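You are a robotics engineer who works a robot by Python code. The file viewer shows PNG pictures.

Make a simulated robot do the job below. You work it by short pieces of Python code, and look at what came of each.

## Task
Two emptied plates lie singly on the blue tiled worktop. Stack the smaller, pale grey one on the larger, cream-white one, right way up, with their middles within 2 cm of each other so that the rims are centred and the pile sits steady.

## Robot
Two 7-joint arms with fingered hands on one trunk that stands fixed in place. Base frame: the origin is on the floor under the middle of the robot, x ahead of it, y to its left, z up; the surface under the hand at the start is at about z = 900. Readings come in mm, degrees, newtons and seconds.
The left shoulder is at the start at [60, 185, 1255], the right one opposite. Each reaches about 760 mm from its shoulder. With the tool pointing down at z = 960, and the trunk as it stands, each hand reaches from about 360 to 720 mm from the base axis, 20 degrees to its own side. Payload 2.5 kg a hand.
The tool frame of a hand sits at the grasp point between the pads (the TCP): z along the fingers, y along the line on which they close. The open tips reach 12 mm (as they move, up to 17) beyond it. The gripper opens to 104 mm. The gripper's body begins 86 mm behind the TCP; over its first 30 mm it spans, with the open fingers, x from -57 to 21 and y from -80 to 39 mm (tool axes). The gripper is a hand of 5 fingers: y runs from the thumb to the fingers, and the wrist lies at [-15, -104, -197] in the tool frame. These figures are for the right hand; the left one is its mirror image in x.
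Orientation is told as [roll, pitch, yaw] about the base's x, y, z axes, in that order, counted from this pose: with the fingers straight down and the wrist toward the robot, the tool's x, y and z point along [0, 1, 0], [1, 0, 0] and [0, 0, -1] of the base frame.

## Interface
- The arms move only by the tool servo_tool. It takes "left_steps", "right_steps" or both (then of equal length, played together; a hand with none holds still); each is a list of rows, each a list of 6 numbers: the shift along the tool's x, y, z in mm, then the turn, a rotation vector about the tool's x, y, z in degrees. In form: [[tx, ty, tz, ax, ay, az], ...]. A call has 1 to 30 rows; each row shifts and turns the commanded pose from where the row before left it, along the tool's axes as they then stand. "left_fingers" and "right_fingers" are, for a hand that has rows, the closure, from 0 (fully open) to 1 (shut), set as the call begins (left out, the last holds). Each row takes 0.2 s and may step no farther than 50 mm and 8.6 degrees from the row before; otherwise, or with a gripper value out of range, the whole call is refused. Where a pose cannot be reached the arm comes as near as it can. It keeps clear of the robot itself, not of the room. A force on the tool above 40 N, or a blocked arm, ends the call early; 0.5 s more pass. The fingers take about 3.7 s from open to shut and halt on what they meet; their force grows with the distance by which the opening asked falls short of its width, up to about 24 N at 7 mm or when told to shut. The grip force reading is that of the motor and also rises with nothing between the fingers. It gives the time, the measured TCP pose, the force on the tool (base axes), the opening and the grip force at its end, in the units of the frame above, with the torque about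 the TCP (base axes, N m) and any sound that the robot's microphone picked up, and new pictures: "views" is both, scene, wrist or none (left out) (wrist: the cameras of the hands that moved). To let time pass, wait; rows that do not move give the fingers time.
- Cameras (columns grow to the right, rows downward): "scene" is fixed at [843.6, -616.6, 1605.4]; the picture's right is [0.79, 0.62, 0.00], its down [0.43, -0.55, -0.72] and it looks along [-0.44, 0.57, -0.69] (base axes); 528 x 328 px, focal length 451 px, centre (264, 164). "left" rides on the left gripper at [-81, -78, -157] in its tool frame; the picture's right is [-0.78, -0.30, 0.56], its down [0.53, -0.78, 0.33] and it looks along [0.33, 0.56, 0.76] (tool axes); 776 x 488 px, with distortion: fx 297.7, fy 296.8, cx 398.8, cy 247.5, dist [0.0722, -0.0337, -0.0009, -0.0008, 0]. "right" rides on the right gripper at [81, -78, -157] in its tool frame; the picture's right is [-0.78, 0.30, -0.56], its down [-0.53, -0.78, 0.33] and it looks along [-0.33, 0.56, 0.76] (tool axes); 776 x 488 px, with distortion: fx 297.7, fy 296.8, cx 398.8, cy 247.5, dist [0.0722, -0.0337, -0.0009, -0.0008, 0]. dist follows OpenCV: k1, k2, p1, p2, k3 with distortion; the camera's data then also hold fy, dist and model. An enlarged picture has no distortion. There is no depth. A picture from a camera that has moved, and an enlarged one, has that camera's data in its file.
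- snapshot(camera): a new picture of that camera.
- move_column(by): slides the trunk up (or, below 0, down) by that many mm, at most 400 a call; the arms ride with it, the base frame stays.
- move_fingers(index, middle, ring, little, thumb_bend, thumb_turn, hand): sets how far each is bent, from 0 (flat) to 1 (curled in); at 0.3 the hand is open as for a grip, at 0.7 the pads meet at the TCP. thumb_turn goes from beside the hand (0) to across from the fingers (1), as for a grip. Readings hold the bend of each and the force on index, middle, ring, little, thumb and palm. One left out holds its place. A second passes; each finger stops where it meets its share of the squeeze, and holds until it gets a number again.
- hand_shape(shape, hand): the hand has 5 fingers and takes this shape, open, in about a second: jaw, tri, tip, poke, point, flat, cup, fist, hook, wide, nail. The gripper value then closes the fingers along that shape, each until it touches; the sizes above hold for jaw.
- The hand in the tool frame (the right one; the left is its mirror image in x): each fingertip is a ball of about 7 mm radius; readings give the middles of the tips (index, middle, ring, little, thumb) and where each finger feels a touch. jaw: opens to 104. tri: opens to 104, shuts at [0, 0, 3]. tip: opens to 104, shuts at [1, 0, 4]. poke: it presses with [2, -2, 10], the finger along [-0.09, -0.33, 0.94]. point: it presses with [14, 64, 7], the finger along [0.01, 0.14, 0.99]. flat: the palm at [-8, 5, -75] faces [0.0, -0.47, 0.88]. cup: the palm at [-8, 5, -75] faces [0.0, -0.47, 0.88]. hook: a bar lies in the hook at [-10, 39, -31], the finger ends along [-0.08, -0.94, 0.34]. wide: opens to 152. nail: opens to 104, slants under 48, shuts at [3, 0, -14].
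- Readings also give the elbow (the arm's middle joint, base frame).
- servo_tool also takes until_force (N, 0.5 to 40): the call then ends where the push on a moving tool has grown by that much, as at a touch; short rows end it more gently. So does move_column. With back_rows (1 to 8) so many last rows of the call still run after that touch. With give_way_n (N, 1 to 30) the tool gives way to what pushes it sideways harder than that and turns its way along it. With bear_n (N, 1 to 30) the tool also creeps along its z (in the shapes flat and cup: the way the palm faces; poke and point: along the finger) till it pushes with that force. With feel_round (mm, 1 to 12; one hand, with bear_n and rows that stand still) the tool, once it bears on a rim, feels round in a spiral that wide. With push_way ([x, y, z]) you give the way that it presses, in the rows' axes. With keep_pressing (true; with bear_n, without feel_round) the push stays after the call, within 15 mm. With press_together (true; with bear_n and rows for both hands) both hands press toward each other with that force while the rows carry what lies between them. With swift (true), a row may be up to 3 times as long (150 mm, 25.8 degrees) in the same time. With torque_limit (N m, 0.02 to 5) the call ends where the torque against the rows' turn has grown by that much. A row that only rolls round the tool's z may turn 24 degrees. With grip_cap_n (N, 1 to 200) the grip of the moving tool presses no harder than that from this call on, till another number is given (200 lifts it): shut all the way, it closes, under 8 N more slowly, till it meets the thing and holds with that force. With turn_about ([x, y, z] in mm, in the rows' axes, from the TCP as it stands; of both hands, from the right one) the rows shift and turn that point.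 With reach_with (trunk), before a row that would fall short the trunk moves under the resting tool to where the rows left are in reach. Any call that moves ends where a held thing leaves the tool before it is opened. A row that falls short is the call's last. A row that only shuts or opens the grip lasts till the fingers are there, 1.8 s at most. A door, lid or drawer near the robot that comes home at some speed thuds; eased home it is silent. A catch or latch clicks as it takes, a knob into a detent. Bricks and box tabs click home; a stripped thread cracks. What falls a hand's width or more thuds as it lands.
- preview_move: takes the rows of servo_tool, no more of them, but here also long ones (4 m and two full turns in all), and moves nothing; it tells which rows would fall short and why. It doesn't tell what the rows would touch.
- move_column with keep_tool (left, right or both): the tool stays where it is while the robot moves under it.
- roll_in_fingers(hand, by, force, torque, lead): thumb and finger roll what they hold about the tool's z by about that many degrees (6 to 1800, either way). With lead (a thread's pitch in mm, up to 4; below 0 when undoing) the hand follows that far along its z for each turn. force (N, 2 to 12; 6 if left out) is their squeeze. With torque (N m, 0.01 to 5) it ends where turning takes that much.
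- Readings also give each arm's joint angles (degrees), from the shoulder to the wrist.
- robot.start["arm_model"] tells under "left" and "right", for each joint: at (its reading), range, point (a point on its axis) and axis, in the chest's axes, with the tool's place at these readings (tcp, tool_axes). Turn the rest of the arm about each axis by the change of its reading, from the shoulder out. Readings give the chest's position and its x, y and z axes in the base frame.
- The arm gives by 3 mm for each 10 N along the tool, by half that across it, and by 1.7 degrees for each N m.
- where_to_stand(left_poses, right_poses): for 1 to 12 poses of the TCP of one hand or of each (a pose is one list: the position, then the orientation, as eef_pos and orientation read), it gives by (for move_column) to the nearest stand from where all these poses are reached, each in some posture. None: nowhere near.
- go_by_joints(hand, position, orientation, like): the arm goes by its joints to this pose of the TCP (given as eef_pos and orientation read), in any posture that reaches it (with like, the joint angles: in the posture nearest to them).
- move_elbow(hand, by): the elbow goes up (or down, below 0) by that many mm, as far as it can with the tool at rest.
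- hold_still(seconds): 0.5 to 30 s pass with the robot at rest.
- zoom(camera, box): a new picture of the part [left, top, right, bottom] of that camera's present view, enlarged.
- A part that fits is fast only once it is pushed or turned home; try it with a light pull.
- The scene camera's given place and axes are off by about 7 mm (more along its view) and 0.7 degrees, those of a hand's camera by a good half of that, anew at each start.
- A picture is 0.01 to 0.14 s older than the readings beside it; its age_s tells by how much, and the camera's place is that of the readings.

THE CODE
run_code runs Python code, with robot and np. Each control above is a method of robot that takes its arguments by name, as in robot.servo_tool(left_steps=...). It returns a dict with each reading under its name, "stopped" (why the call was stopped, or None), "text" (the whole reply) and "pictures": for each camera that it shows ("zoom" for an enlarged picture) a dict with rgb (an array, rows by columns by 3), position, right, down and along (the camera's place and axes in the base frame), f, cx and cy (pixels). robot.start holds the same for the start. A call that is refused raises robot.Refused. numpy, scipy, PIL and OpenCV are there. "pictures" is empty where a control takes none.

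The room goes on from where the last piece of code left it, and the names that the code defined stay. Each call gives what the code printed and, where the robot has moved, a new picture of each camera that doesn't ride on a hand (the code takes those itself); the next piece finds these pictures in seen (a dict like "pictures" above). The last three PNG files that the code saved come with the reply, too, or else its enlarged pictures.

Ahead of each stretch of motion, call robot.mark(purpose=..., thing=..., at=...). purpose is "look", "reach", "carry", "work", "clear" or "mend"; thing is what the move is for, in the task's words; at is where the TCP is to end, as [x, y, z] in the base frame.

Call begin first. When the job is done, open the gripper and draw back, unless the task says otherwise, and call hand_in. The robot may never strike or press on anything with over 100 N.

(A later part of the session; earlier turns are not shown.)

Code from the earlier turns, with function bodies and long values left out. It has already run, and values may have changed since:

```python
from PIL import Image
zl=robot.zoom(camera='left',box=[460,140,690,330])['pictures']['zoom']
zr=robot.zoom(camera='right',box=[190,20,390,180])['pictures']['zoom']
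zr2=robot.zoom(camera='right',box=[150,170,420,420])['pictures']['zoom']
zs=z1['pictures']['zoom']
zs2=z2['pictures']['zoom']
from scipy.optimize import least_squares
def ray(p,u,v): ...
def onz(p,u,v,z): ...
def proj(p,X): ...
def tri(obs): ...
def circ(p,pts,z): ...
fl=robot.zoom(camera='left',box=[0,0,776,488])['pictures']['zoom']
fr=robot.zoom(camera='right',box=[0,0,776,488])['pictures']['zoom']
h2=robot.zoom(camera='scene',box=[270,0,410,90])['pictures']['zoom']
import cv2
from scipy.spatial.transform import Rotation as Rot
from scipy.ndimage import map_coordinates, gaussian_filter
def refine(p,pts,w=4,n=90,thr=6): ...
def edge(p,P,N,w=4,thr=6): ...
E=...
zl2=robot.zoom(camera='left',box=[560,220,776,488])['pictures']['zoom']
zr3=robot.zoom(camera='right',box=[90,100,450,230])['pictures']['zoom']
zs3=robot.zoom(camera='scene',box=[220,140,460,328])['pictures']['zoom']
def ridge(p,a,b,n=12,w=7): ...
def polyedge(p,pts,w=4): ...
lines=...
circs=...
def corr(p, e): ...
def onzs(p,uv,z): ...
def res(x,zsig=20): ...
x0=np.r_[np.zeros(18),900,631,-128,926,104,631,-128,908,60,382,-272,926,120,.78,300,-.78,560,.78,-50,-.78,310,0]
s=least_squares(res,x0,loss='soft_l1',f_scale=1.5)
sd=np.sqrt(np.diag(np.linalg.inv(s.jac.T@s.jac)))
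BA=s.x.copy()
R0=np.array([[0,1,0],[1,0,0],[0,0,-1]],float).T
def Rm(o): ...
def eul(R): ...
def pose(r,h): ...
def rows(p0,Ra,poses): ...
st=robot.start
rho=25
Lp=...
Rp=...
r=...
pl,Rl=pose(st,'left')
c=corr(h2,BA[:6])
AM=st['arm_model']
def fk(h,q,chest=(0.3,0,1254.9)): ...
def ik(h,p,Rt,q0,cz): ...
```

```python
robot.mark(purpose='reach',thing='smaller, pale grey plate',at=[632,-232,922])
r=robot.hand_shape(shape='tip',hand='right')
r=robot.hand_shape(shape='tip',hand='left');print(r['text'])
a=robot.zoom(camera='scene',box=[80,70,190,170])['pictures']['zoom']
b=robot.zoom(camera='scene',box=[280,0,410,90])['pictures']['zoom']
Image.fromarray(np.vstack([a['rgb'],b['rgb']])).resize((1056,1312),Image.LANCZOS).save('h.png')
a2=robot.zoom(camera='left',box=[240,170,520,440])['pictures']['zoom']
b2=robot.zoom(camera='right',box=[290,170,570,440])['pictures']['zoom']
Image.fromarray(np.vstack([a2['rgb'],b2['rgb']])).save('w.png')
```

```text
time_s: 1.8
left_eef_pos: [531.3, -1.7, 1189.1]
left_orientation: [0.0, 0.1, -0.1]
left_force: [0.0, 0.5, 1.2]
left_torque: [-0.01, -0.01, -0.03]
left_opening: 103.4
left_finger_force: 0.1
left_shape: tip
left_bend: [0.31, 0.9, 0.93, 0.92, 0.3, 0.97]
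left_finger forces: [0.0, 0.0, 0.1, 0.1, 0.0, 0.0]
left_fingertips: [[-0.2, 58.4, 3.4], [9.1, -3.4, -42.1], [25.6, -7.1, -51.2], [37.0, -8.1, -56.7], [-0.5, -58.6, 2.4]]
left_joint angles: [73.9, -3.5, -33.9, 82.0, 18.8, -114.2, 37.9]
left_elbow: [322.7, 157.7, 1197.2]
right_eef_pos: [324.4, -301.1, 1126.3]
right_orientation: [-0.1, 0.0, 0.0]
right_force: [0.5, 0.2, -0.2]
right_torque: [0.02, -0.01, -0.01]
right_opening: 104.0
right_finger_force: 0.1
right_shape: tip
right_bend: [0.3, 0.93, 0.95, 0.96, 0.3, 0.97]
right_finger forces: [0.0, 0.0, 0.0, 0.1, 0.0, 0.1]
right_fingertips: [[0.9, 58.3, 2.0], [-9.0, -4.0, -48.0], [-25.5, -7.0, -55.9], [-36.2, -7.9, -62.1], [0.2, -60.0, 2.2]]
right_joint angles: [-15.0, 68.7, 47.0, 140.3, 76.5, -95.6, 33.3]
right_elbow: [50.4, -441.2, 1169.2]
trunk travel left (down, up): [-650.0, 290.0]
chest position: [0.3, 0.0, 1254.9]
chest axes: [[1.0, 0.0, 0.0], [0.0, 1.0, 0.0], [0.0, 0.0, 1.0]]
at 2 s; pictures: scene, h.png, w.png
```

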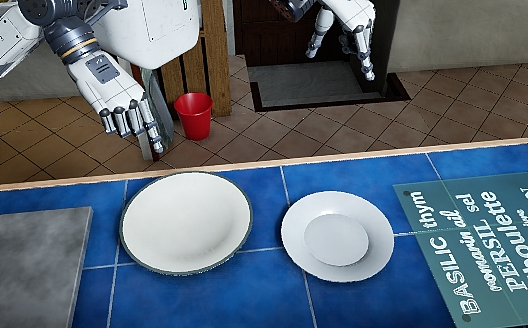

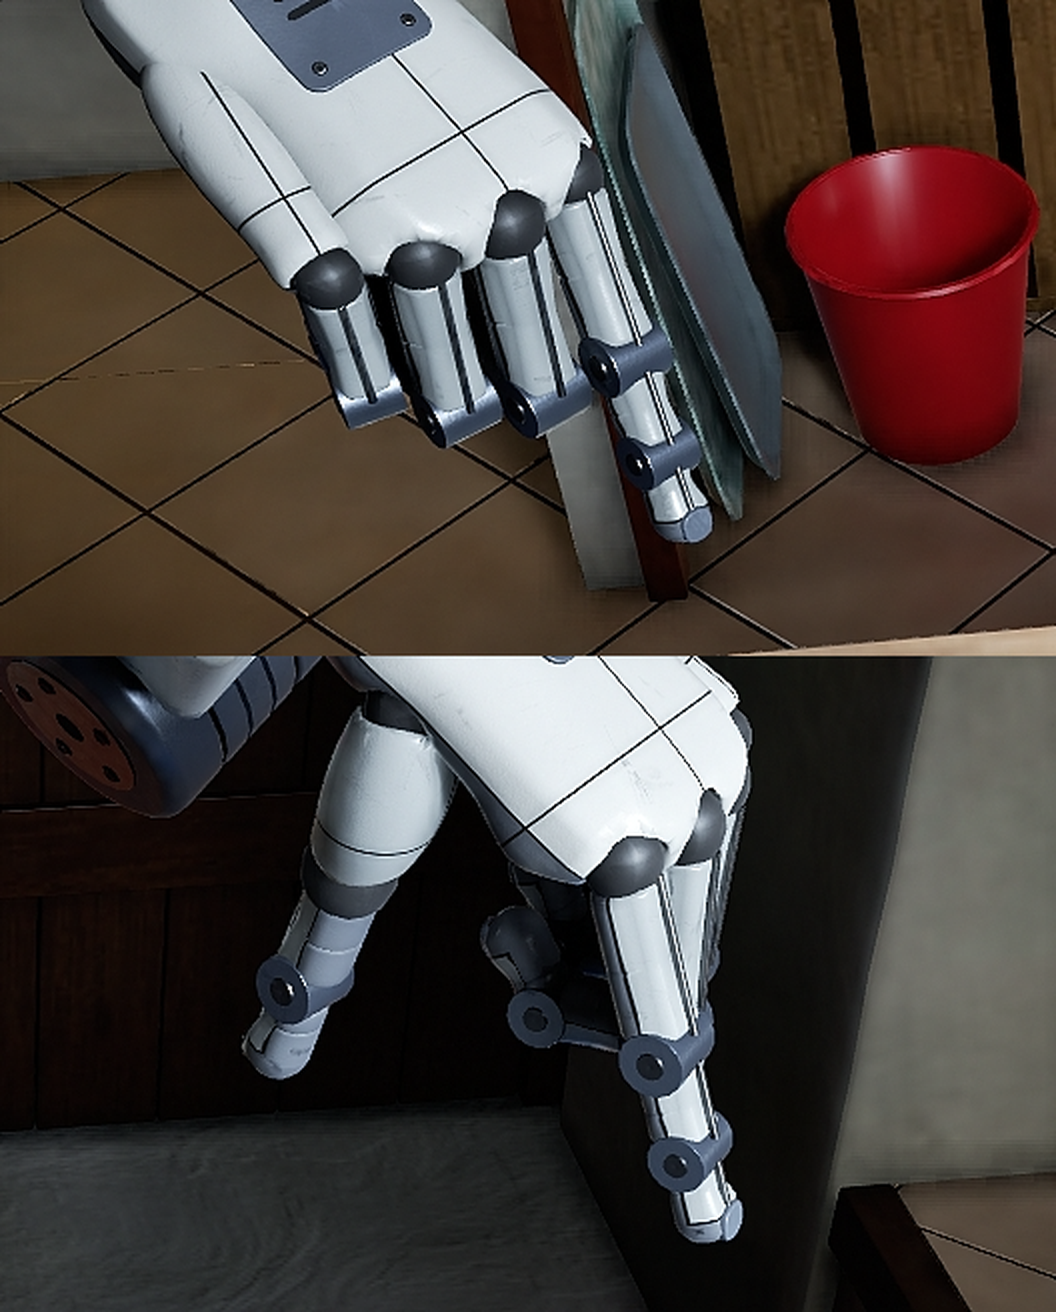

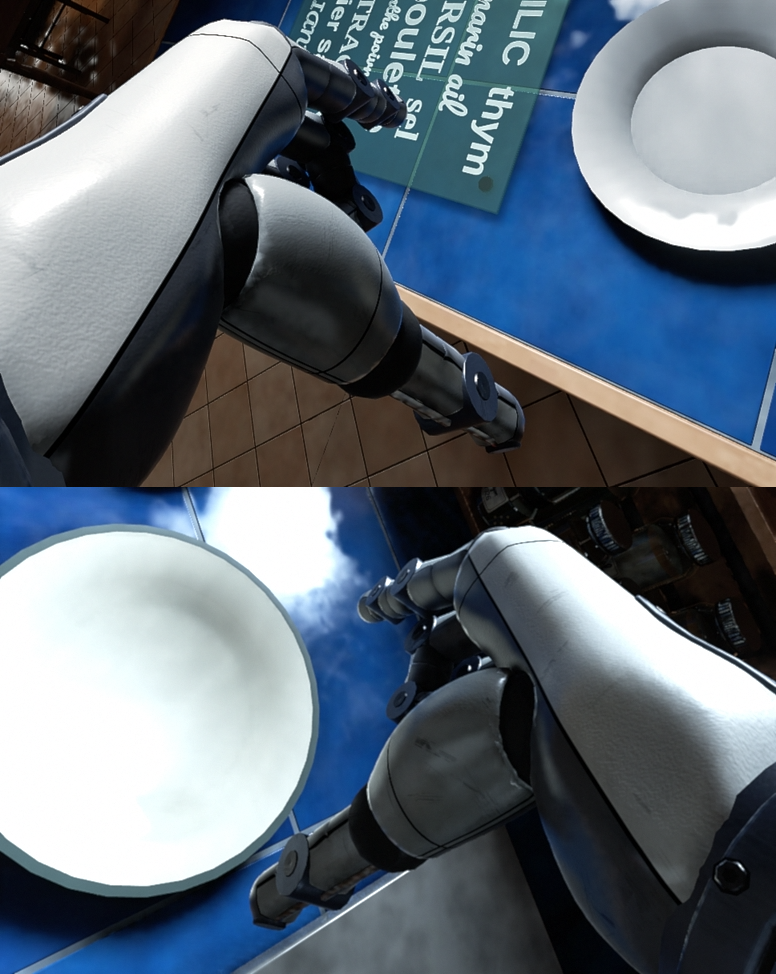

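```python
def ease(n):return (1-np.cos(np.linspace(0,np.pi,n+1)[1:]))/2
def line(p0,Ra,p1,Rb,n,e=True):
    w=Rot.from_matrix(Ra.T@Rb).as_rotvec();p1=np.array(p1,float)
    return rows(p0,Ra,[(p0+(p1-p0)*t,Ra@Rot.from_rotvec(w*t).as_matrix()) for t in (ease(n) if e else np.arange(1,n+1)/n)])
def tips(r,h):
    p,R_=pose(r,h);return np.array(r[h+'_fingertips'])@R_.T+p
rho=30;RL=Rm([-rho,0,0]);RR=Rm([rho,0,0])
ls=line(*pose(r,'left'),[632,-10,962],RL,15);rs=line(*pose(r,'right'),[632,-246,962],RR,15)
pv=robot.preview_move(left_steps=ls+rows(np.array([632,-10,962.]),RL,[([632,-27,917],RL),([632,-27,960],RL),([385,-170,960],RL),([385,-170,925],RL)]),right_steps=rs+rows(np.array([632,-246,962.]),RR,[([632,-229,917],RR),([632,-229,960],RR),([385,-372,960],RR),([385,-372,925],RR)]))
print(pv['text'])
if 'every row is in reach' in pv['text']:
    robot.mark(purpose='reach',thing='smaller, pale grey plate',at=[632,-246,962])
    r=robot.servo_tool(left_steps=ls,right_steps=rs,left_fingers=0.27,right_fingers=0.27,views='wrist');print(r['text'])
    print(tips(r,'left'),tips(r,'right'))
    r1=r
    wl1=robot.zoom(camera='left',box=[300,60,776,420])['pictures']['zoom'];wr1=robot.zoom(camera='right',box=[20,60,496,420])['pictures']['zoom']
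    Image.fromarray(wl1['rgb']).save('wl1.png');Image.fromarray(wr1['rgb']).save('wr1.png')
```

```text
every row is in reach
left fingertips at the last pose, as now bent (base frame): [[444.0, -174.0, 922.0], [382.0, -143.0, 956.0], [379.0, -124.0, 957.0], [378.0, -111.0, 954.0], [327.0, -173.0, 923.0]]
right fingertips at the last pose, as now bent (base frame): [[444.0, -370.0, 923.0], [382.0, -403.0, 961.0], [379.0, -421.0, 960.0], [378.0, -434.0, 960.0], [326.0, -370.0, 923.0]]
time_s: 5.8
left_eef_pos: [633.0, -11.2, 962.2]
left_orientation: [-29.9, -0.2, 0.0]
left_force: [-0.5, -0.3, 0.3]
left_torque: [0.0, -0.01, -0.01]
left_opening: 72.8
left_finger_force: 0.1
left_shape: tip
left_bend: [0.41, 0.93, 0.95, 0.96, 0.42, 0.99]
left_finger forces: [0.1, 0.0, 0.1, 0.1, 0.0, 0.0]
left_fingertips: [[-0.2, 45.8, 4.2], [9.8, -4.2, -47.4], [24.8, -6.7, -55.8], [35.5, -8.4, -61.9], [0.4, -45.9, 3.0]]
left_joint angles: [54.6, 6.6, -40.0, 52.5, 42.2, -50.4, 34.2]
left_elbow: [289.6, 201.7, 1114.0]
right_eef_pos: [631.9, -243.8, 961.6]
right_orientation: [30.0, 0.1, 0.1]
right_force: [0.0, 0.2, -0.7]
right_torque: [-0.01, 0.02, 0.01]
right_opening: 73.2
right_finger_force: 0.0
right_shape: tip
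right_bend: [0.41, 0.93, 0.95, 0.96, 0.42, 0.99]
right_finger forces: [0.0, 0.1, 0.0, 0.1, 0.1, 0.1]
right_fingertips: [[0.1, 44.9, 3.8], [-9.0, -4.0, -48.0], [-25.5, -6.7, -56.3], [-36.2, -7.9, -62.1], [0.3, -46.2, 2.5]]
right_joint angles: [56.9, 27.8, -23.9, 36.9, 70.1, -58.6, -9.0]
right_elbow: [272.2, -304.4, 1140.9]
left joints allow a turn about the tool's z of: [30.0, -50.0]
right joints allow a turn about the tool's z of: [60.0, -10.0]
trunk travel left (down, up): [-650.0, 290.0]
chest position: [-0.2, -0.5, 1256.8]
chest axes: [[1.0, 0.0, 0.0], [0.0, 1.0, 0.0], [0.0, 0.0, 1.0]]
[[678.81 -13.47 958.82]
 [628.67  20.92 998.39]
 [626.17  38.11 998.19]
 [624.47  50.43 998.14]
 [587.11 -12.35 959.24]] [[ 676.79 -241.74  958.28]
 [ 628.02 -275.6   998.68]
 [ 625.35 -294.05  997.62]
 [ 624.17 -306.21  997.29]
 [ 585.69 -242.37  959.67]]
at 6 s; pictures: scene, wl1.png, wr1.png
```

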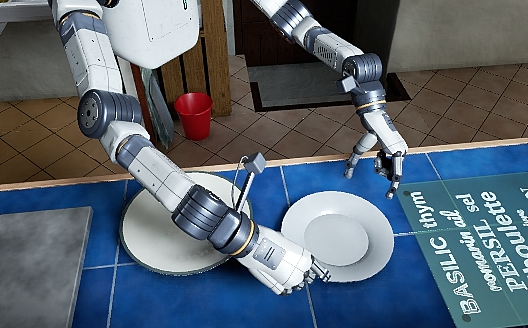

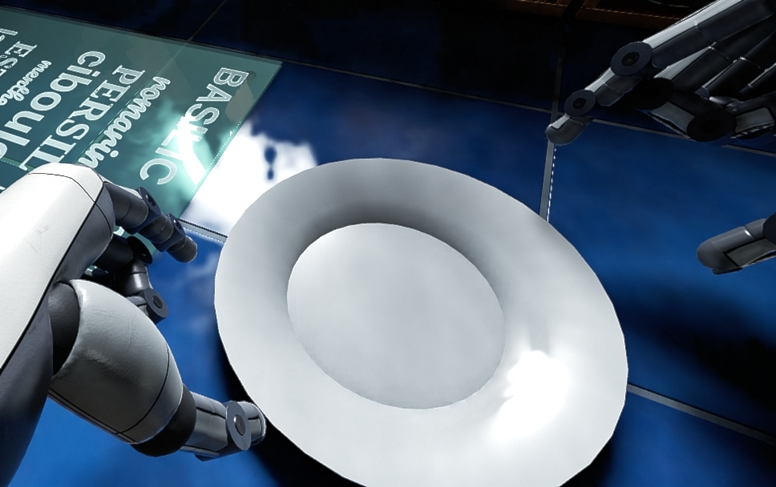

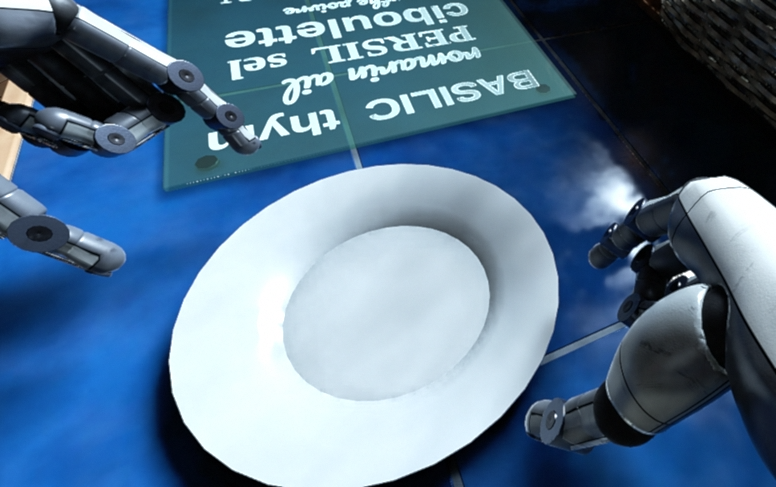

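```python
TL,TR=tips(r1,'left'),tips(r1,'right')
rawL,rawR=r1['pictures']['left'],r1['pictures']['right']
def rawproj(p,X):
    d=np.asarray(X,float)-p['position'];c=np.array([d@p['right'],d@p['down'],d@p['along']])
    K=np.array([[p['f'],0,p['cx']],[0,p.get('fy',p['f']),p['cy']],[0,0,1]])
    return cv2.projectPoints(c[None],np.zeros(3),np.zeros(3),K,np.array(p.get('dist',np.zeros(5))))[0].ravel()
tiles=[];TZ=[]
for cam,raw,e in (('left',rawL,BA[6:12]),('right',rawR,BA[12:18])):
    row=[]
    for X in (TL[0],TL[4],TR[0],TR[4]):
        u,v=rawproj(raw,X)
        z=robot.zoom(camera=cam,box=[int(u-64),int(v-40),int(u+64),int(v+40)])['pictures']['zoom']
        im=z['rgb'].copy();im=(255*(im/255.)**0.7).astype(np.uint8)
        for pp,col in ((z,(255,0,0)),(corr(z,e),(0,255,0))):
            q=proj(pp,X);rad=7*pp['f']/((X-pp['position'])@pp['along']);cv2.circle(im,(int(round(q[0])),int(round(q[1]))),int(rad),col,1)
        print(cam,X,proj(z,X)-[238,93],proj(corr(z,e),X)-[238,93])
        row.append(im[93:393,238:538]);TZ.append((cam[0],z,X))
    tiles.append(np.hstack(row))
Image.fromarray(np.vstack(tiles)).save('t.png')
def ring(c,n=24):
    t=np.linspace(0,2*np.pi,n,endpoint=False);return np.stack([c[0]+c[3]*np.cos(t),c[1]+c[3]*np.sin(t),c[2]+0*t],1)
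gl1=refine(wl1,[(215,300),(228,236),(270,186),(330,162),(390,158),(460,175),(530,212),(590,272),(622,335),(626,390),(606,445),(565,484),(340,477),(285,432),(235,370)],w=5)
il1=refine(wl1,[(288,295),(302,256),(340,230),(385,223),(440,241),(485,285),(505,335),(495,375),(460,402),(410,408),(350,390),(305,345)],w=5,thr=3)
gr1=refine(wr1,[(169,365),(183,300),(230,237),(300,187),(360,168),(420,164),(480,178),(530,215),(556,270),(555,325),(525,388),(470,443),(400,479),(240,476),(190,425)],w=5)
ir1=refine(wr1,[(284,330),(300,282),(345,243),(400,226),(450,235),(482,267),(489,305),(470,350),(425,388),(365,400),(320,388),(293,360)],w=5,thr=3)
for z in (920,925,930):print(z,circ(wl1,gl1,z),circ(wr1,gr1,z),circ(corr(wl1,BA[6:12]),gl1,z),circ(corr(wr1,BA[12:18]),gr1,z))
```

```text
left [678.81 -13.47 958.82] [153.62 153.34] [136.82 150.4 ]
left [587.11 -12.35 959.24] [150.48 156.86] [134.95 170.79]
left [ 676.79 -241.74  958.28] [146.88 154.83] [154.44 145.85]
Traceback (most recent call last):
  File "code11", line 13, in <module>
    z=robot.zoom(camera=cam,box=[int(u-64),int(v-40),int(u+64),int(v+40)])['pictures']['zoom']
      ~~~~~~~~~~^^^^^^^^^^^^^^^^^^^^^^^^^^^^^^^^^^^^^^^^^^^^^^^^^^^^^^^^^^
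Refused: 847 is not a number from 0 to 776
at 6 s; pictures: 031_zoom.png, 032_zoom.png, 033_zoom.png
```

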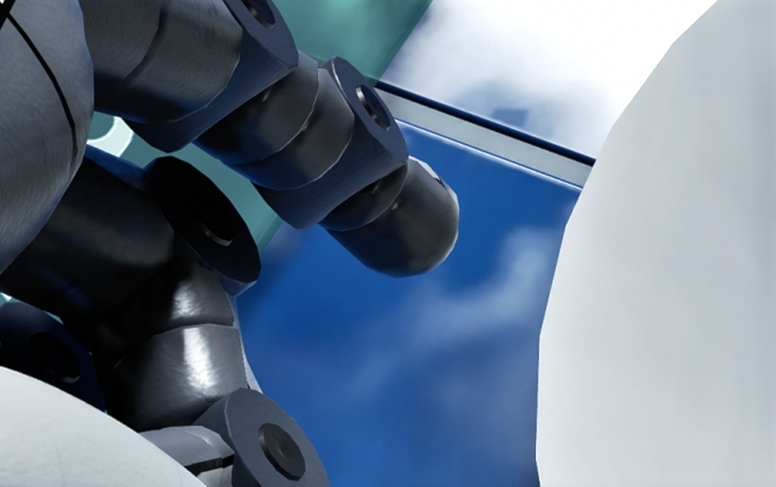

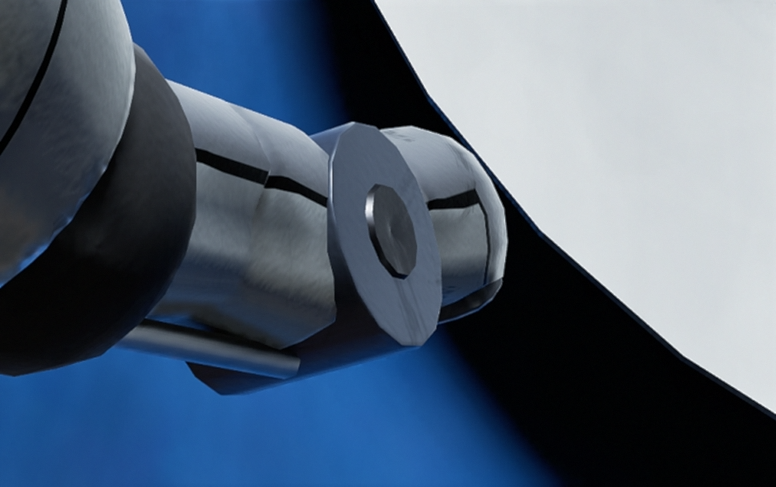

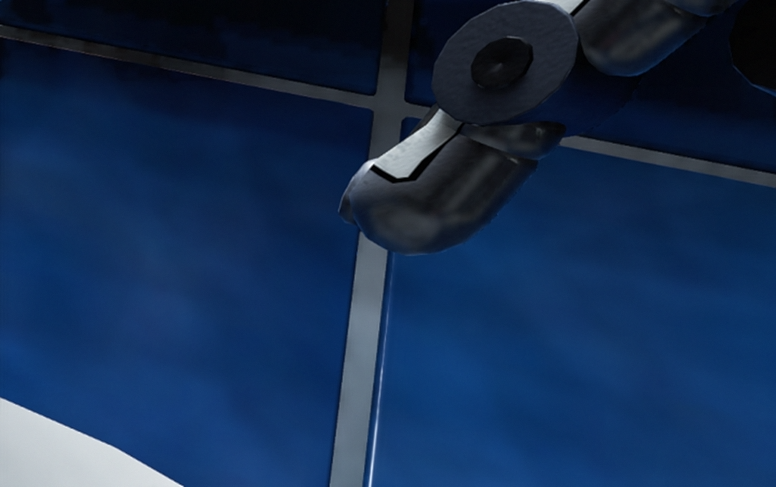

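```python
def zat(cam,raw,X,hw=64,hh=40):
    H,W=raw['rgb'].shape[:2];u,v=rawproj(raw,X);u=np.clip(u,hw,W-hw);v=np.clip(v,hh,H-hh)
    return robot.zoom(camera=cam,box=[int(u-hw),int(v-hh),int(u+hw),int(v+hh)])['pictures']['zoom']
tiles=[];TZ=[]
for cam,raw,e in (('left',rawL,BA[6:12]),('right',rawR,BA[12:18])):
    row=[]
    for X in (TL[0],TL[4],TR[0],TR[4]):
        z=zat(cam,raw,X);q0=proj(z,X)
        im=cv2.warpAffine(z['rgb'],np.array([[1,0,150-q0[0]],[0,1,150-q0[1]]]),(300,300));im=(255*(im/255.)**0.6).astype(np.uint8)
        rad=7*z['f']/((X-z['position'])@z['along']);cv2.circle(im,(150,150),int(rad),(255,0,0),1);cv2.circle(im,(150,150),2,(255,0,0),1)
        print(cam,X,q0,rad)
        row.append(im);TZ.append((cam[0],z,X,q0))
    tiles.append(np.hstack(row))
Image.fromarray(np.vstack(tiles)).save('t.png')
gl1=refine(wl1,[(215,300),(228,236),(270,186),(330,162),(390,158),(460,175),(530,212),(590,272),(622,335),(626,390),(606,445),(565,484),(340,477),(285,432),(235,370)],w=5)
il1=refine(wl1,[(288,295),(302,256),(340,230),(385,223),(440,241),(485,285),(505,335),(495,375),(460,402),(410,408),(350,390),(305,345)],w=5,thr=3)
gr1=refine(wr1,[(169,365),(183,300),(230,237),(300,187),(360,168),(420,164),(480,178),(530,215),(556,270),(555,325),(525,388),(470,443),(400,479),(240,476),(190,425)],w=5)
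ir1=refine(wr1,[(284,330),(300,282),(345,243),(400,226),(450,235),(482,267),(489,305),(470,350),(425,388),(365,400),(320,388),(293,360)],w=5,thr=3)
for z in (920,925,930):print(z,circ(wl1,gl1,z),circ(wr1,gr1,z),circ(corr(wl1,BA[6:12]),gl1,z),circ(corr(wr1,BA[12:18]),gr1,z))
circs['g']+=[('l',wl1,gl1),('r',wr1,gr1)];circs['i']+=[('l',wl1,il1),('r',wr1,ir1)]
lines['A']+=[('l',wl1,ridge(wl1,(550,152),(545,210)))];lines['B']+=[('l',wl1,ridge(wl1,(640,391),(765,428),w=9)),('r',wr1,ridge(wr1,(355,150),(358,163),n=4))]
lines['A']+=[('r',wr1,ridge(wr1,(552,356),(612,329)))]
s=least_squares(res,BA,loss='soft_l1',f_scale=1.5)
def rep(s):
    sd=np.sqrt(np.diag(np.linalg.inv(s.jac.T@s.jac)))
    print(s.x[:18].reshape(3,6));print(s.x[18],sd[18]);print(s.x[19:31].reshape(3,4));print(sd[19:31].reshape(3,4));print(s.x[31:],np.std(s.fun))
rep(s)
```

```text
left [678.81 -13.47 958.82] [391.62 246.34] 57.76722872068026
left [587.11 -12.35 959.24] [388.48 249.86] 76.16783098215775
left [ 676.79 -241.74  958.28] [384.88 247.83] 54.34058705642458
left [ 585.69 -242.37  959.67] [824.81 247.24] 68.988480619158
right [678.81 -13.47 958.82] [392.33 247.74] 54.13651135780901
right [587.11 -12.35 959.24] [102.76 246.02] 67.11187697347322
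right [ 676.79 -241.74  958.28] [391.45 245.64] 57.97414443206507
right [ 585.69 -242.37  959.67] [392.07 251.72] 76.42145461193378
920 (array([ 637.7, -130. ,  109. ]), np.float64(0.27)) (array([ 635.7, -129.8,  102.4]), np.float64(0.28)) (array([ 637.5, -130.3,  107.5]), np.float64(0.26)) (array([ 638.7, -124.7,  105.9]), np.float64(0.15))
925 (array([ 635.8, -127.1,  106.6]), np.float64(0.26)) (array([ 633.8, -132.6,  100.1]), np.float64(0.28)) (array([ 635.6, -127.4,  105. ]), np.float64(0.25)) (array([ 636.8, -127.5,  103.6]), np.float64(0.15))
930 (array([ 633.9, -124.2,  104.1]), np.float64(0.25)) (array([ 631.9, -135.5,   97.7]), np.float64(0.27)) (array([ 633.7, -124.5,  102.5]), np.float64(0.25)) (array([ 634.8, -130.4,  101.2]), np.float64(0.14))
[[ 0.13  1.69 -3.38 -0.33  0.26  0.27]
 [-2.96  2.76  5.3   0.04 -0.08 -0.26]
 [-2.36 -1.54 -6.59  0.74 -0.2  -0.08]]
899.9093735453309 0.4835832280425481
[[ 637.22 -122.53  922.11  105.31]
 [ 637.33 -122.61  904.01   61.21]
 [ 386.65 -268.84  921.82  122.21]]
[[2.31 0.51 0.46 0.09]
 [2.31 0.51 0.48 0.06]
 [2.31 0.48 0.54 0.1 ]]
[  0.78 290.96  -0.78 541.95   0.78 -46.96  -0.79 321.33  -1.63] 0.47591948636494574
at 6 s; pictures: t.png
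```

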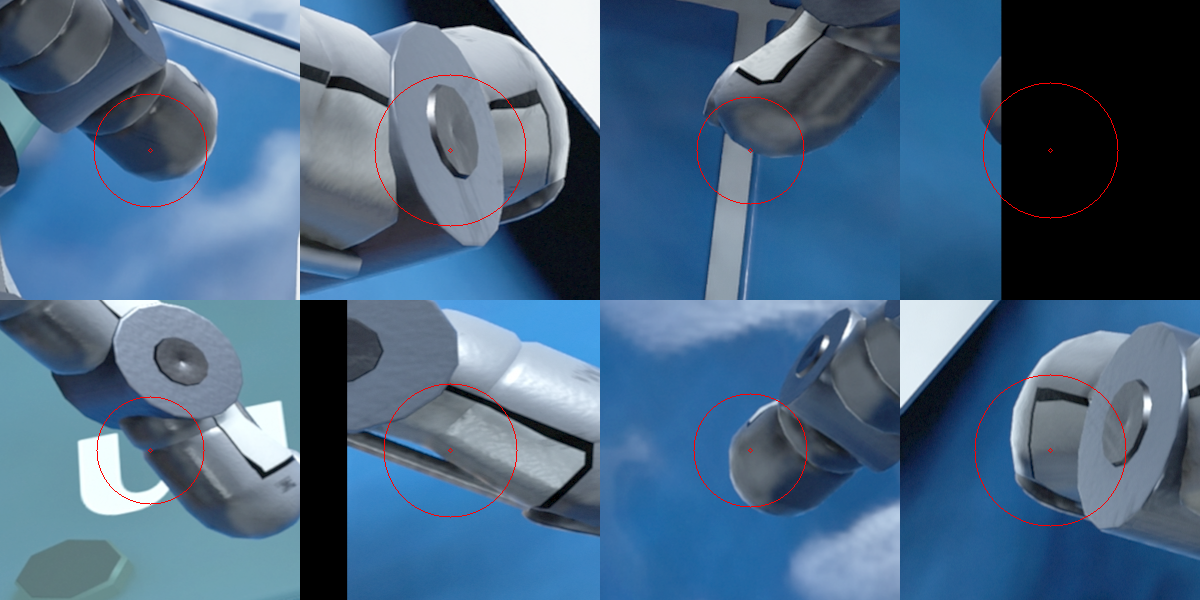

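```python
BA2=s.x.copy()
for c,z,X,q0 in TZ:
    print(c,proj(corr(z,BA2[6:12] if c=='l' else BA2[12:18]),X)-q0)
obs={0:(13,-28),2:(18,-47),4:(97,35),6:(35,10)}
def res2(x):
    # per-view reading noise for the views at the hover pose and at the start
    e={'s':x[0:6],'l':x[6:12],'r':x[12:18]};d={'l':x[40:46],'r':x[46:52]};r=[]
    def C(cam,p):
        return corr(p,e[cam]+(d[cam] if cam!='s' and p['position'][2]>1250 else 0))
    r+=list(e['s']/[5,5,8,.5,.5,.5])+list(e['l']/[2.5,2.5,4,.3,.3,.3])+list(e['r']/[2.5,2.5,4,.3,.3,.3])
    for k in 'lr':r+=list(d[k]/[.5,.5,.5,.12,.12,.12])
    zt=x[18];r.append((zt-900)/10)
    for j,k in enumerate('gib'):
        c=x[19+4*j:23+4*j]
        for cam,p,uv in circs[k]:
            P=onzs(C(cam,p),uv,c[2]);r+=list((np.linalg.norm(P[:,:2]-c[:2],axis=1)-c[3])/0.7)
    for j,k in enumerate('ABCD'):
        a,dd=x[31+2*j:33+2*j]
        for cam,p,uv in lines[k]:
            P=onzs(C(cam,p),uv,zt+(x[39] if k=='D' else 0));r+=list((P[:,0]*np.cos(a)+P[:,1]*np.sin(a)-dd)/0.7)
    r.append(x[39]/1.5)
    for i,o in obs.items():
        c,z,X,q0=TZ[i];r+=list((proj(C(c,z),X)-q0-o)/8)
    return np.array(r)
s=least_squares(res2,np.r_[BA2,np.zeros(12)],loss='soft_l1',f_scale=1.5);rep(s);print(s.fun[-8:]*8);BA3=s.x.copy()
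# edge thickness, seen from the scene camera and from the hand cameras
a=robot.zoom(camera='scene',box=[330,240,410,290])['pictures']['zoom']
Image.fromarray(a['rgb']).resize((1056,656),Image.LANCZOS).save('a.png');print(a['f'])
b=robot.zoom(camera='scene',box=[330,130,430,205])['pictures']['zoom']
Image.fromarray(b['rgb']).resize((1056,656),Image.LANCZOS).save('b.png')
```

```text
l [ 25.59 -22.1 ]
l [38.04 -2.67]
l [ 66.8  -24.86]
l [104.39 -14.13]
r [77.63 50.8 ]
r [112.68  33.91]
r [23.22 35.78]
r [36.55 14.14]
[[-2.46  0.08  0.24 -0.31  0.22  0.34]
 [-1.17  3.12  3.5  -0.3   0.1   0.03]
 [-2.81  0.37 -8.57  0.5  -0.31 -0.09]]
901.2676735217151 0.8072368329161996
[[ 632.83 -123.31  923.33  104.8 ]
 [ 633.01 -123.41  905.27   60.93]
 [ 383.14 -269.01  923.39  121.82]]
[[0.71 0.53 0.77 0.2 ]
 [0.7  0.53 0.79 0.12]
 [0.84 0.79 0.81 0.23]]
[  0.78 288.17  -0.79 539.03   0.78 -49.22  -0.79 319.08  -1.7   -0.54  -0.1   -0.3    0.14  -0.1   -0.11   0.36  -0.6    0.02   0.09   0.07  -0.02] 0.4465432133315282
[-7.56 -7.41 11.84  4.49  0.55 -1.91 -5.46  2.91]
2955.8
at 6 s; pictures: a.png, b.png
```

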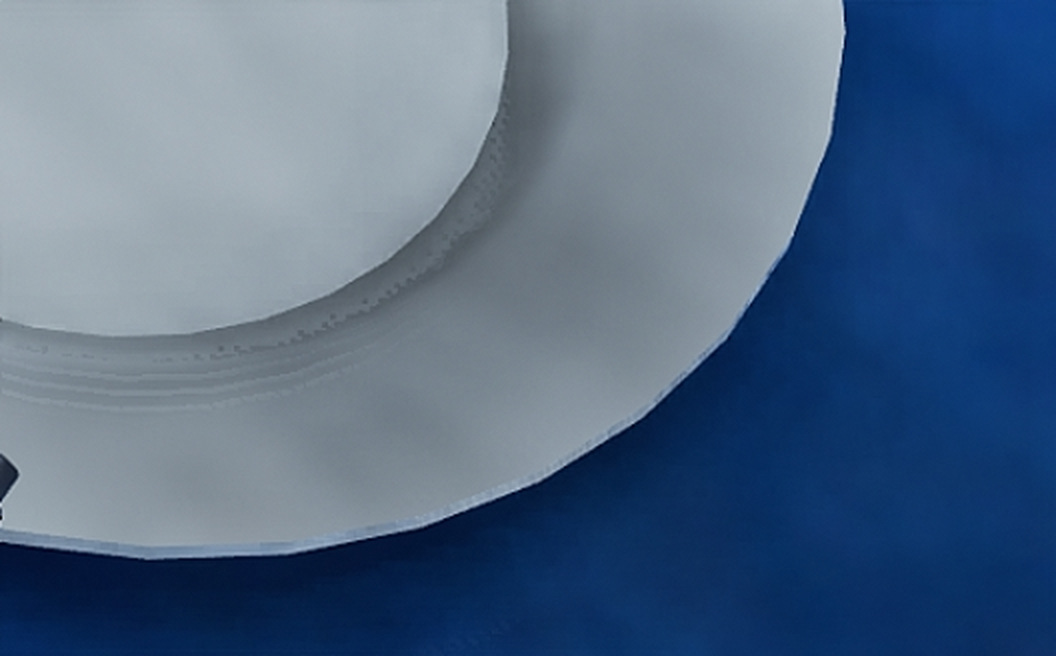

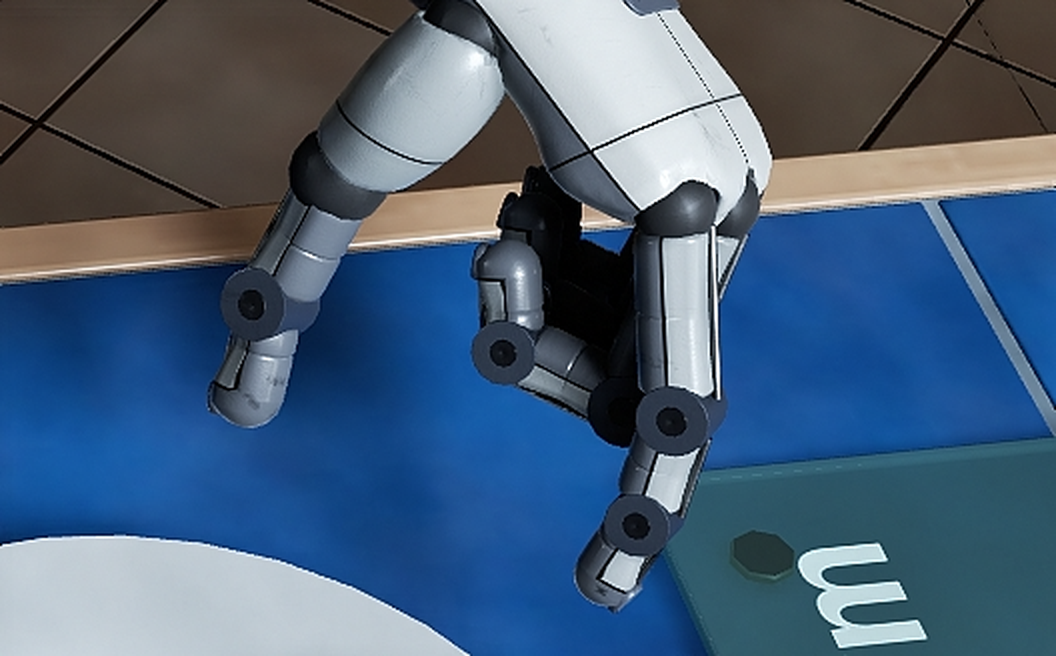

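```python
G=np.array([633.0,-123.3]);B=np.array([383.3,-269.0])
def bez(P,n):
    P=[np.array(p,float) for p in P];out=[]
    for t in ease(n):
        Q=P
        while len(Q)>1:Q=[a+(b-a)*t for a,b in zip(Q[:-1],Q[1:])]
        out.append(Q[0])
    return out
def path(r,h,P,Rb,n):
    p0,Ra=pose(r,h);w=Rot.from_matrix(Ra.T@Rb).as_rotvec()
    return rows(p0,Ra,[(p,Ra@Rot.from_rotvec(w*t).as_matrix()) for p,t in zip(bez([p0]+P,n),ease(n))])
def show(r):
    print('\n'.join(l for l in r['text'].split('\n') if not any(k in l for k in('shape','chest axes','trunk travel','allow a turn'))))
    for h in('left','right'):print(h,'tips',tips(r,h)[[0,4]].ravel())
robot.mark(purpose='reach',thing='smaller, pale grey plate',at=[633,-227,917.5])
ls=path(r,'left',[[G[0],G[1]+114,917.5],[G[0],G[1]+112,917.5],[G[0],G[1]+104.5,917.5]],RL,10)
rs=path(r,'right',[[G[0],G[1]-117,917.5],[G[0]+.5,G[1]-112,917.5],[G[0]+.5,G[1]-104.5,917.5]],RR,10)
r=robot.servo_tool(left_steps=ls,right_steps=rs,until_force=4,views='wrist');show(r)
def both(r):
    a=robot.zoom(camera='left',box=[300,60,776,420])['pictures']['zoom'];b=robot.zoom(camera='right',box=[20,60,496,420])['pictures']['zoom']
    Image.fromarray(a['rgb']).save('wl.png');Image.fromarray(b['rgb']).save('wr.png');return a,b
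wl2,wr2=both(r);r2=r
```

```text
time_s: 8.1
left_eef_pos: [632.8, -10.4, 926.6]
left_orientation: [-29.9, -0.2, 0.0]
left_force: [0.0, -0.1, -1.0]
left_torque: [-0.03, 0.01, 0.02]
left_opening: 72.8
left_finger_force: 0.0
left_bend: [0.41, 0.93, 0.95, 0.96, 0.42, 0.99]
left_finger forces: [0.1, 0.1, 0.1, 0.0, 0.0, 0.0]
left_fingertips: [[-0.2, 45.8, 4.2], [9.8, -4.2, -47.4], [24.8, -6.7, -55.8], [35.5, -8.4, -61.9], [0.4, -45.9, 3.0]]
left_joint angles: [52.9, 5.0, -39.9, 46.7, 43.1, -44.9, 30.2]
left_elbow: [285.3, 196.7, 1105.4]
right_eef_pos: [635.0, -239.6, 930.5]
right_orientation: [30.1, -0.3, 0.3]
right_force: [-0.3, 0.4, 2.0]
right_torque: [0.04, -0.04, 0.02]
right_opening: 73.1
right_finger_force: 0.1
right_bend: [0.41, 0.93, 0.95, 0.96, 0.42, 0.99]
right_finger forces: [1.2, 0.0, 0.1, 0.0, 0.0, 0.0]
right_fingertips: [[0.1, 44.9, 3.8], [-9.0, -4.0, -48.0], [-25.5, -6.7, -56.3], [-36.2, -7.9, -62.1], [0.3, -46.2, 2.5]]
right_touch: [[-4.6, 49.1, 9.4], -, -, -, -]
right_joint angles: [57.7, 24.4, -22.4, 27.6, 71.5, -54.6, -16.9]
right_elbow: [278.7, -290.4, 1141.8]
chest position: [-0.3, -0.4, 1256.8]
stopped in row 6 (right hand): the force on the tool changed by as much as was asked; the commanded pose now lies on the row's line, as far along as the tool got
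left tips [678.61 -12.67 923.22 586.91 -11.55 923.64]
right tips [ 679.91 -237.37  927.5   588.8  -238.33  928.25]
at 8 s; pictures: scene, wl.png, wr.png
```

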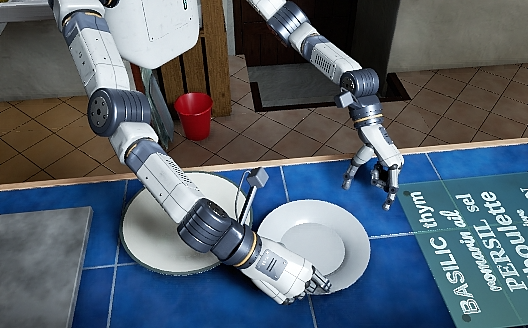

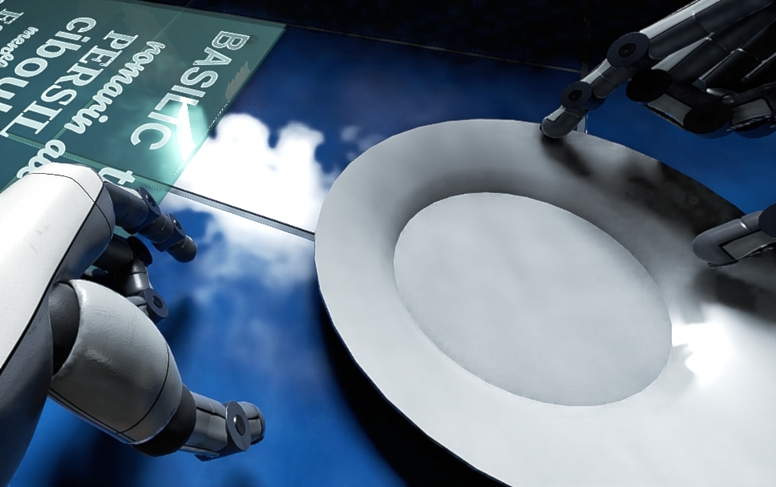

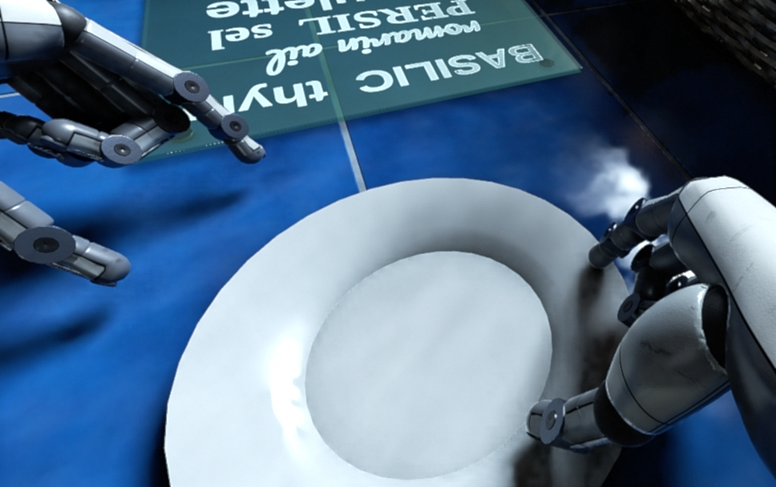

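```python
eS,eL,eR=BA3[:6],BA3[6:12],BA3[12:18]
il2=refine(wl2,[(394,260),(408,222),(445,199),(490,192),(550,202),(610,234),(655,283),(672,335),(655,380),(615,401),(560,405),(490,382),(430,336),(402,295)],w=5,thr=3)
ir2=refine(wr2,[(305,380),(318,328),(358,281),(410,256),(460,252),(510,268),(543,305),(552,350),(535,410),(490,458),(420,479),(360,466),(320,430)],w=5,thr=3)
gl2=polyedge(wl2,[(490,474),(440,441),(385,394),(342,337),(319,280),(316,230),(332,185),(370,150),(420,127),(480,119),(530,121)],w=5)
gr2=polyedge(wr2,[(166,470),(165,420),(182,355),(220,292),(280,233),(340,200),(400,182),(460,178),(520,188),(570,215)],w=5)
print(circ(corr(wl2,eL),il2,905.2),circ(corr(wr2,eR),ir2,905.2),circ(corr(wl2,eL),gl2,923.3),circ(corr(wr2,eR),gr2,923.3))
p,R_=pose(r,'right');print('touch',p+R_@np.array([-4.6,49.1,9.4]))
a=robot.zoom(camera='scene',box=[105,150,400,310])['pictures']['zoom']
Image.fromarray(a['rgb']).resize((1056,656),Image.LANCZOS).save('a.png')
zs4=robot.zoom(camera='scene',box=[105,155,265,290])['pictures']['zoom']
Image.fromarray(zs4['rgb']).save('b.png')
```

```text
(array([ 608.8, -170.2,   60.7]), np.float64(0.15)) (array([ 609.4, -169. ,   61. ]), np.float64(0.16)) (array([ 608.7, -170.1,  104.3]), np.float64(0.12)) (array([ 609.2, -168.8,  104.9]), np.float64(0.13))
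touch [ 684.15 -238.61  920.32]
at 8 s; pictures: a.png, b.png
```

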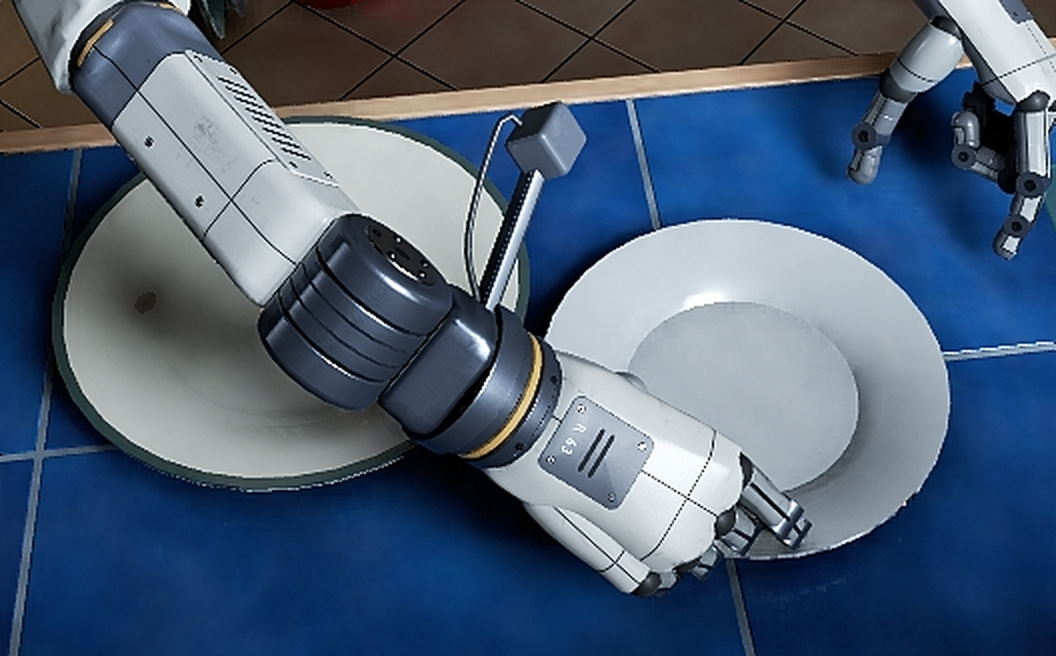

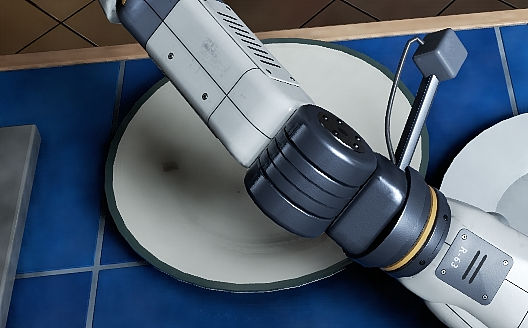

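```python
G=np.array([609.0,-169.5]);ZG=916.0
robot.mark(purpose='mend',thing='smaller, pale grey plate',at=[609,-280,ZG])
ls=path(r,'left',[[626,-24,930],[G[0],G[1]+116,928],[G[0],G[1]+110,ZG]],RL,12)
rs=path(r,'right',[[634,-241,950],[620,-268,950],[G[0],G[1]-120,946],[G[0],G[1]-116,926],[G[0]+.5,G[1]-110.5,ZG]],RR,12)
P=np.array(bez([pose(r,'right')[0],[634,-241,950],[620,-268,950],[G[0],G[1]-120,946],[G[0],G[1]-116,926],[G[0]+.5,G[1]-110.5,ZG]],12))
for q in P:print(q,np.linalg.norm(q[:2]+[-46,1.3]-G).round(1),np.linalg.norm(q[:2]+[45,2.2]-G).round(1))
r=robot.servo_tool(left_steps=ls,right_steps=rs,until_force=5,views='wrist');show(r)
wl3,wr3=both(r);r3=r
def locate(p,c,R_,z,w=8,thr=3):
    for ww in (w,4):
        t=np.linspace(0,2*np.pi,90,endpoint=False)
        X=lambda rr:np.stack([c[0]+rr*np.cos(t),c[1]+rr*np.sin(t),z+0*t],1)
        P=proj(p,X(R_));N=proj(p,X(R_+1))-P;N/=np.linalg.norm(N,axis=1)[:,None]
        uv=edge(p,P,N,ww,thr);Q=onzs(p,uv,z)[:,:2]
        s=least_squares(lambda c:np.linalg.norm(Q-c[:2],axis=1)-c[2],[c[0],c[1],R_],loss='cauchy',f_scale=.4);c=s.x[:2];R_=s.x[2]
    return s.x.round(1),int((abs(s.fun)<.6).sum())
print(locate(corr(wl3,eL),G,61,905.2),locate(corr(wr3,eR),G,61,905.2))
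```

```text
[ 634.88 -239.79  932.11] 71.9 98.3
[ 634.13 -241.13  936.2 ] 73.4 98.7
[ 631.96 -245.17  941.02] 77.9 100.1
[ 627.96 -252.74  944.64] 86.3 103.2
[ 622.61 -262.8   945.61] 97.5 108.3
[ 617.17 -272.72  943.33] 108.7 114.2
[ 612.93 -279.84  938.16] 116.9 118.7
[ 610.48 -283.01  931.37] 120.7 120.6
[ 609.53 -283.05  924.73] 121.1 120.3
[ 609.38 -281.71  919.72] 119.9 119.0
[ 609.46 -280.46  916.88] 118.7 117.9
[ 609.5 -280.   916. ] 118.3 117.5
time_s: 11.9
left_eef_pos: [608.9, -57.9, 915.9]
left_orientation: [-30.0, 0.2, 0.1]
left_force: [0.1, 0.7, 0.0]
left_torque: [0.02, -0.02, 0.01]
left_opening: 72.8
left_finger_force: 0.1
left_bend: [0.41, 0.93, 0.95, 0.96, 0.42, 0.99]
left_finger forces: [0.1, 0.0, 0.0, 0.0, 0.1, 0.1]
left_fingertips: [[-0.2, 45.8, 4.2], [9.8, -4.2, -47.4], [24.8, -6.7, -55.8], [35.5, -8.4, -61.9], [0.4, -45.9, 3.0]]
left_joint angles: [49.4, 1.3, -42.1, 51.4, 34.4, -45.4, 39.8]
left_elbow: [276.7, 180.3, 1090.0]
right_eef_pos: [609.3, -281.1, 914.8]
right_orientation: [29.7, 0.2, -0.2]
right_force: [0.4, 0.0, -0.6]
right_torque: [0.01, -0.01, 0.02]
right_opening: 72.8
right_finger_force: 0.1
right_bend: [0.41, 0.93, 0.95, 0.96, 0.42, 0.99]
right_finger forces: [0.0, 0.0, 0.1, 0.0, 0.0, 0.1]
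right_fingertips: [[0.1, 44.9, 3.8], [-9.0, -4.0, -48.0], [-25.5, -6.7, -56.3], [-36.2, -7.9, -62.1], [0.3, -46.2, 2.5]]
right_joint angles: [52.2, 29.6, -19.4, 32.1, 73.6, -56.8, -19.4]
right_elbow: [260.5, -313.1, 1122.4]
chest position: [-0.2, -0.5, 1256.8]
left tips [654.69 -60.09 912.2  562.99 -59.13 913.26]
right tips [ 654.19 -279.29  911.39  563.1  -279.44  912.94]
(array([ 609.9, -171. ,   60.8]), 87) (array([ 609.9, -169.3,   61. ]), 86)
at 12 s; pictures: scene, wl.png, wr.png
```

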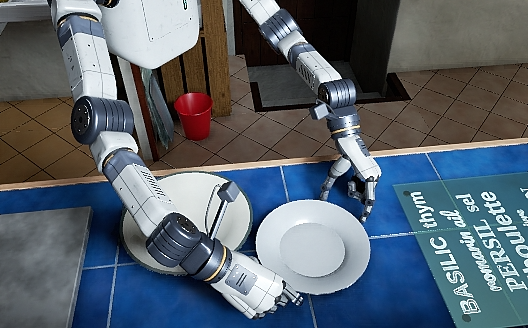

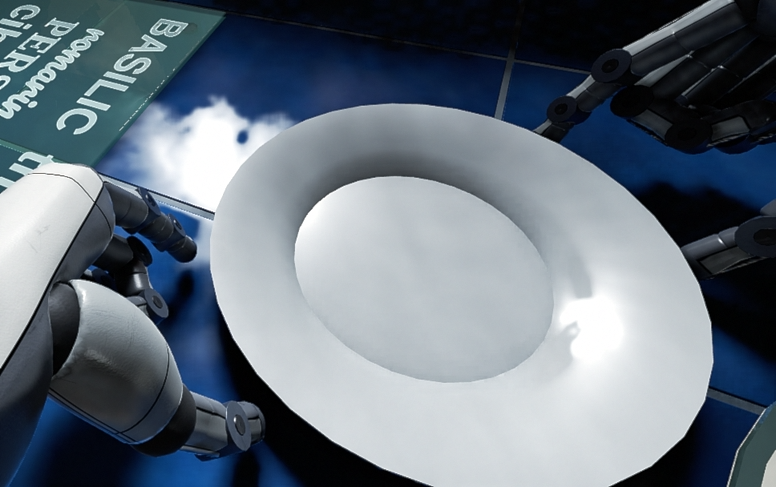

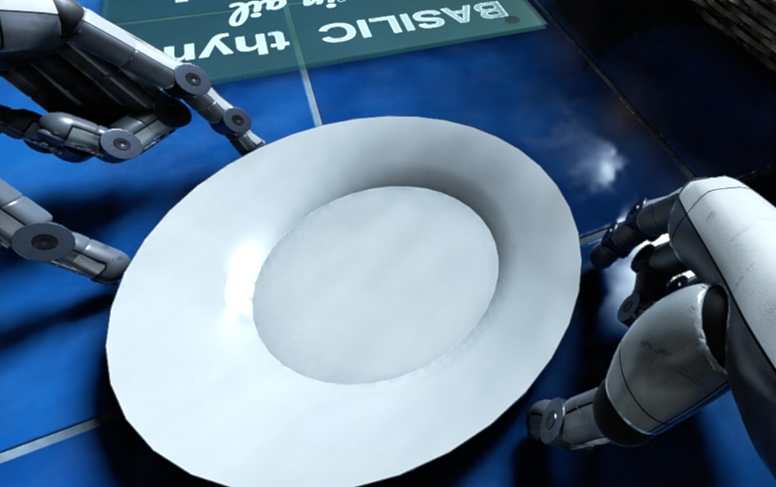

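```python
def shifts(r,h,ds):
    R_=pose(r,h)[1];return [[float(v) for v in R_.T@np.array(d,float)]+[0,0,0] for d in ds]
robot.mark(purpose='reach',thing='smaller, pale grey plate',at=[610,-271,916.5])
st_=[2,3,2.5,1.5,1,.8,.7,.7,.6,.6]
ls=shifts(r,'left',[[.3*(i<2),-d,.3*(i<2)] for i,d in enumerate(st_)])
rs=shifts(r,'right',[[.4*(i<2),d,.9*(i<2)] for i,d in enumerate(st_)])
r=robot.servo_tool(left_steps=ls,right_steps=rs,until_force=6,views='wrist');show(r)
def touch(r):
    for h in('left','right'):
        p,R_=pose(r,h)
        for i,t in enumerate(r.get(h+'_touch') or []):
            if t is not None and not isinstance(t,str):print(h,i,p+R_@np.array(t,float))
touch(r)
wl4,wr4=both(r);r4=r
print(locate(corr(wl4,eL),G,61,905.2),locate(corr(wr4,eR),G,61,905.2))
```

```text
time_s: 14.4
left_eef_pos: [610.9, -70.6, 916.8]
left_orientation: [-30.0, 0.2, 0.1]
left_force: [-0.6, 3.8, 0.4]
left_torque: [-0.01, 0.04, -0.05]
left_opening: 80.7
left_finger_force: 18.2
left_bend: [0.4, 0.93, 0.95, 0.96, 0.39, 1.0]
left_finger forces: [1.9, 0.1, 0.1, 0.0, 2.5, 0.0]
left_fingertips: [[1.5, 45.9, 4.5], [9.8, -4.2, -47.4], [24.8, -6.7, -55.8], [35.5, -8.4, -61.9], [2.0, -46.6, 2.4]]
left_touch: [[-4.7, 43.2, 0.5], -, -, -, [-3.6, -45.8, 1.2]]
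left_joint angles: [50.4, -1.0, -42.4, 48.4, 33.4, -44.4, 40.4]
left_elbow: [276.8, 167.5, 1096.7]
right_eef_pos: [609.9, -269.4, 918.1]
right_orientation: [29.7, 0.2, -0.3]
right_force: [0.1, -4.3, -1.0]
right_torque: [0.05, -0.03, -0.06]
right_opening: 39.4
right_finger_force: 6.2
right_bend: [0.56, 0.96, 0.98, 0.99, 0.53, 1.0]
right_finger forces: [2.6, 0.1, 0.0, 0.0, 1.8, 0.1]
right_fingertips: [[0.7, 24.7, 4.2], [-8.1, -3.8, -50.8], [-24.9, -6.9, -59.0], [-35.8, -6.9, -66.2], [-1.0, -24.1, 2.3]]
right_touch: [[7.1, 29.3, -7.1], -, -, -, [6.1, -29.1, -7.6]]
right_joint angles: [50.1, 29.7, -20.0, 37.3, 72.2, -56.4, -15.0]
right_elbow: [255.8, -315.5, 1117.7]
chest position: [0.1, -0.5, 1256.7]
left tips [656.79 -71.47 911.99 564.29 -70.15 913.88]
right tips [ 634.6  -266.84  914.71  585.79 -269.    915.69]
left 0 [654.11 -74.84 918.57]
left 4 [565.11 -74.4  917.72]
right 0 [ 639.25 -266.9   927.68]
right 4 [ 580.84 -267.71  927.83]
(array([ 610.8, -172.5,   62.5]), 53) (array([ 611.8, -169.2,   61. ]), 34)
at 14 s; pictures: scene, wl.png, wr.png
```

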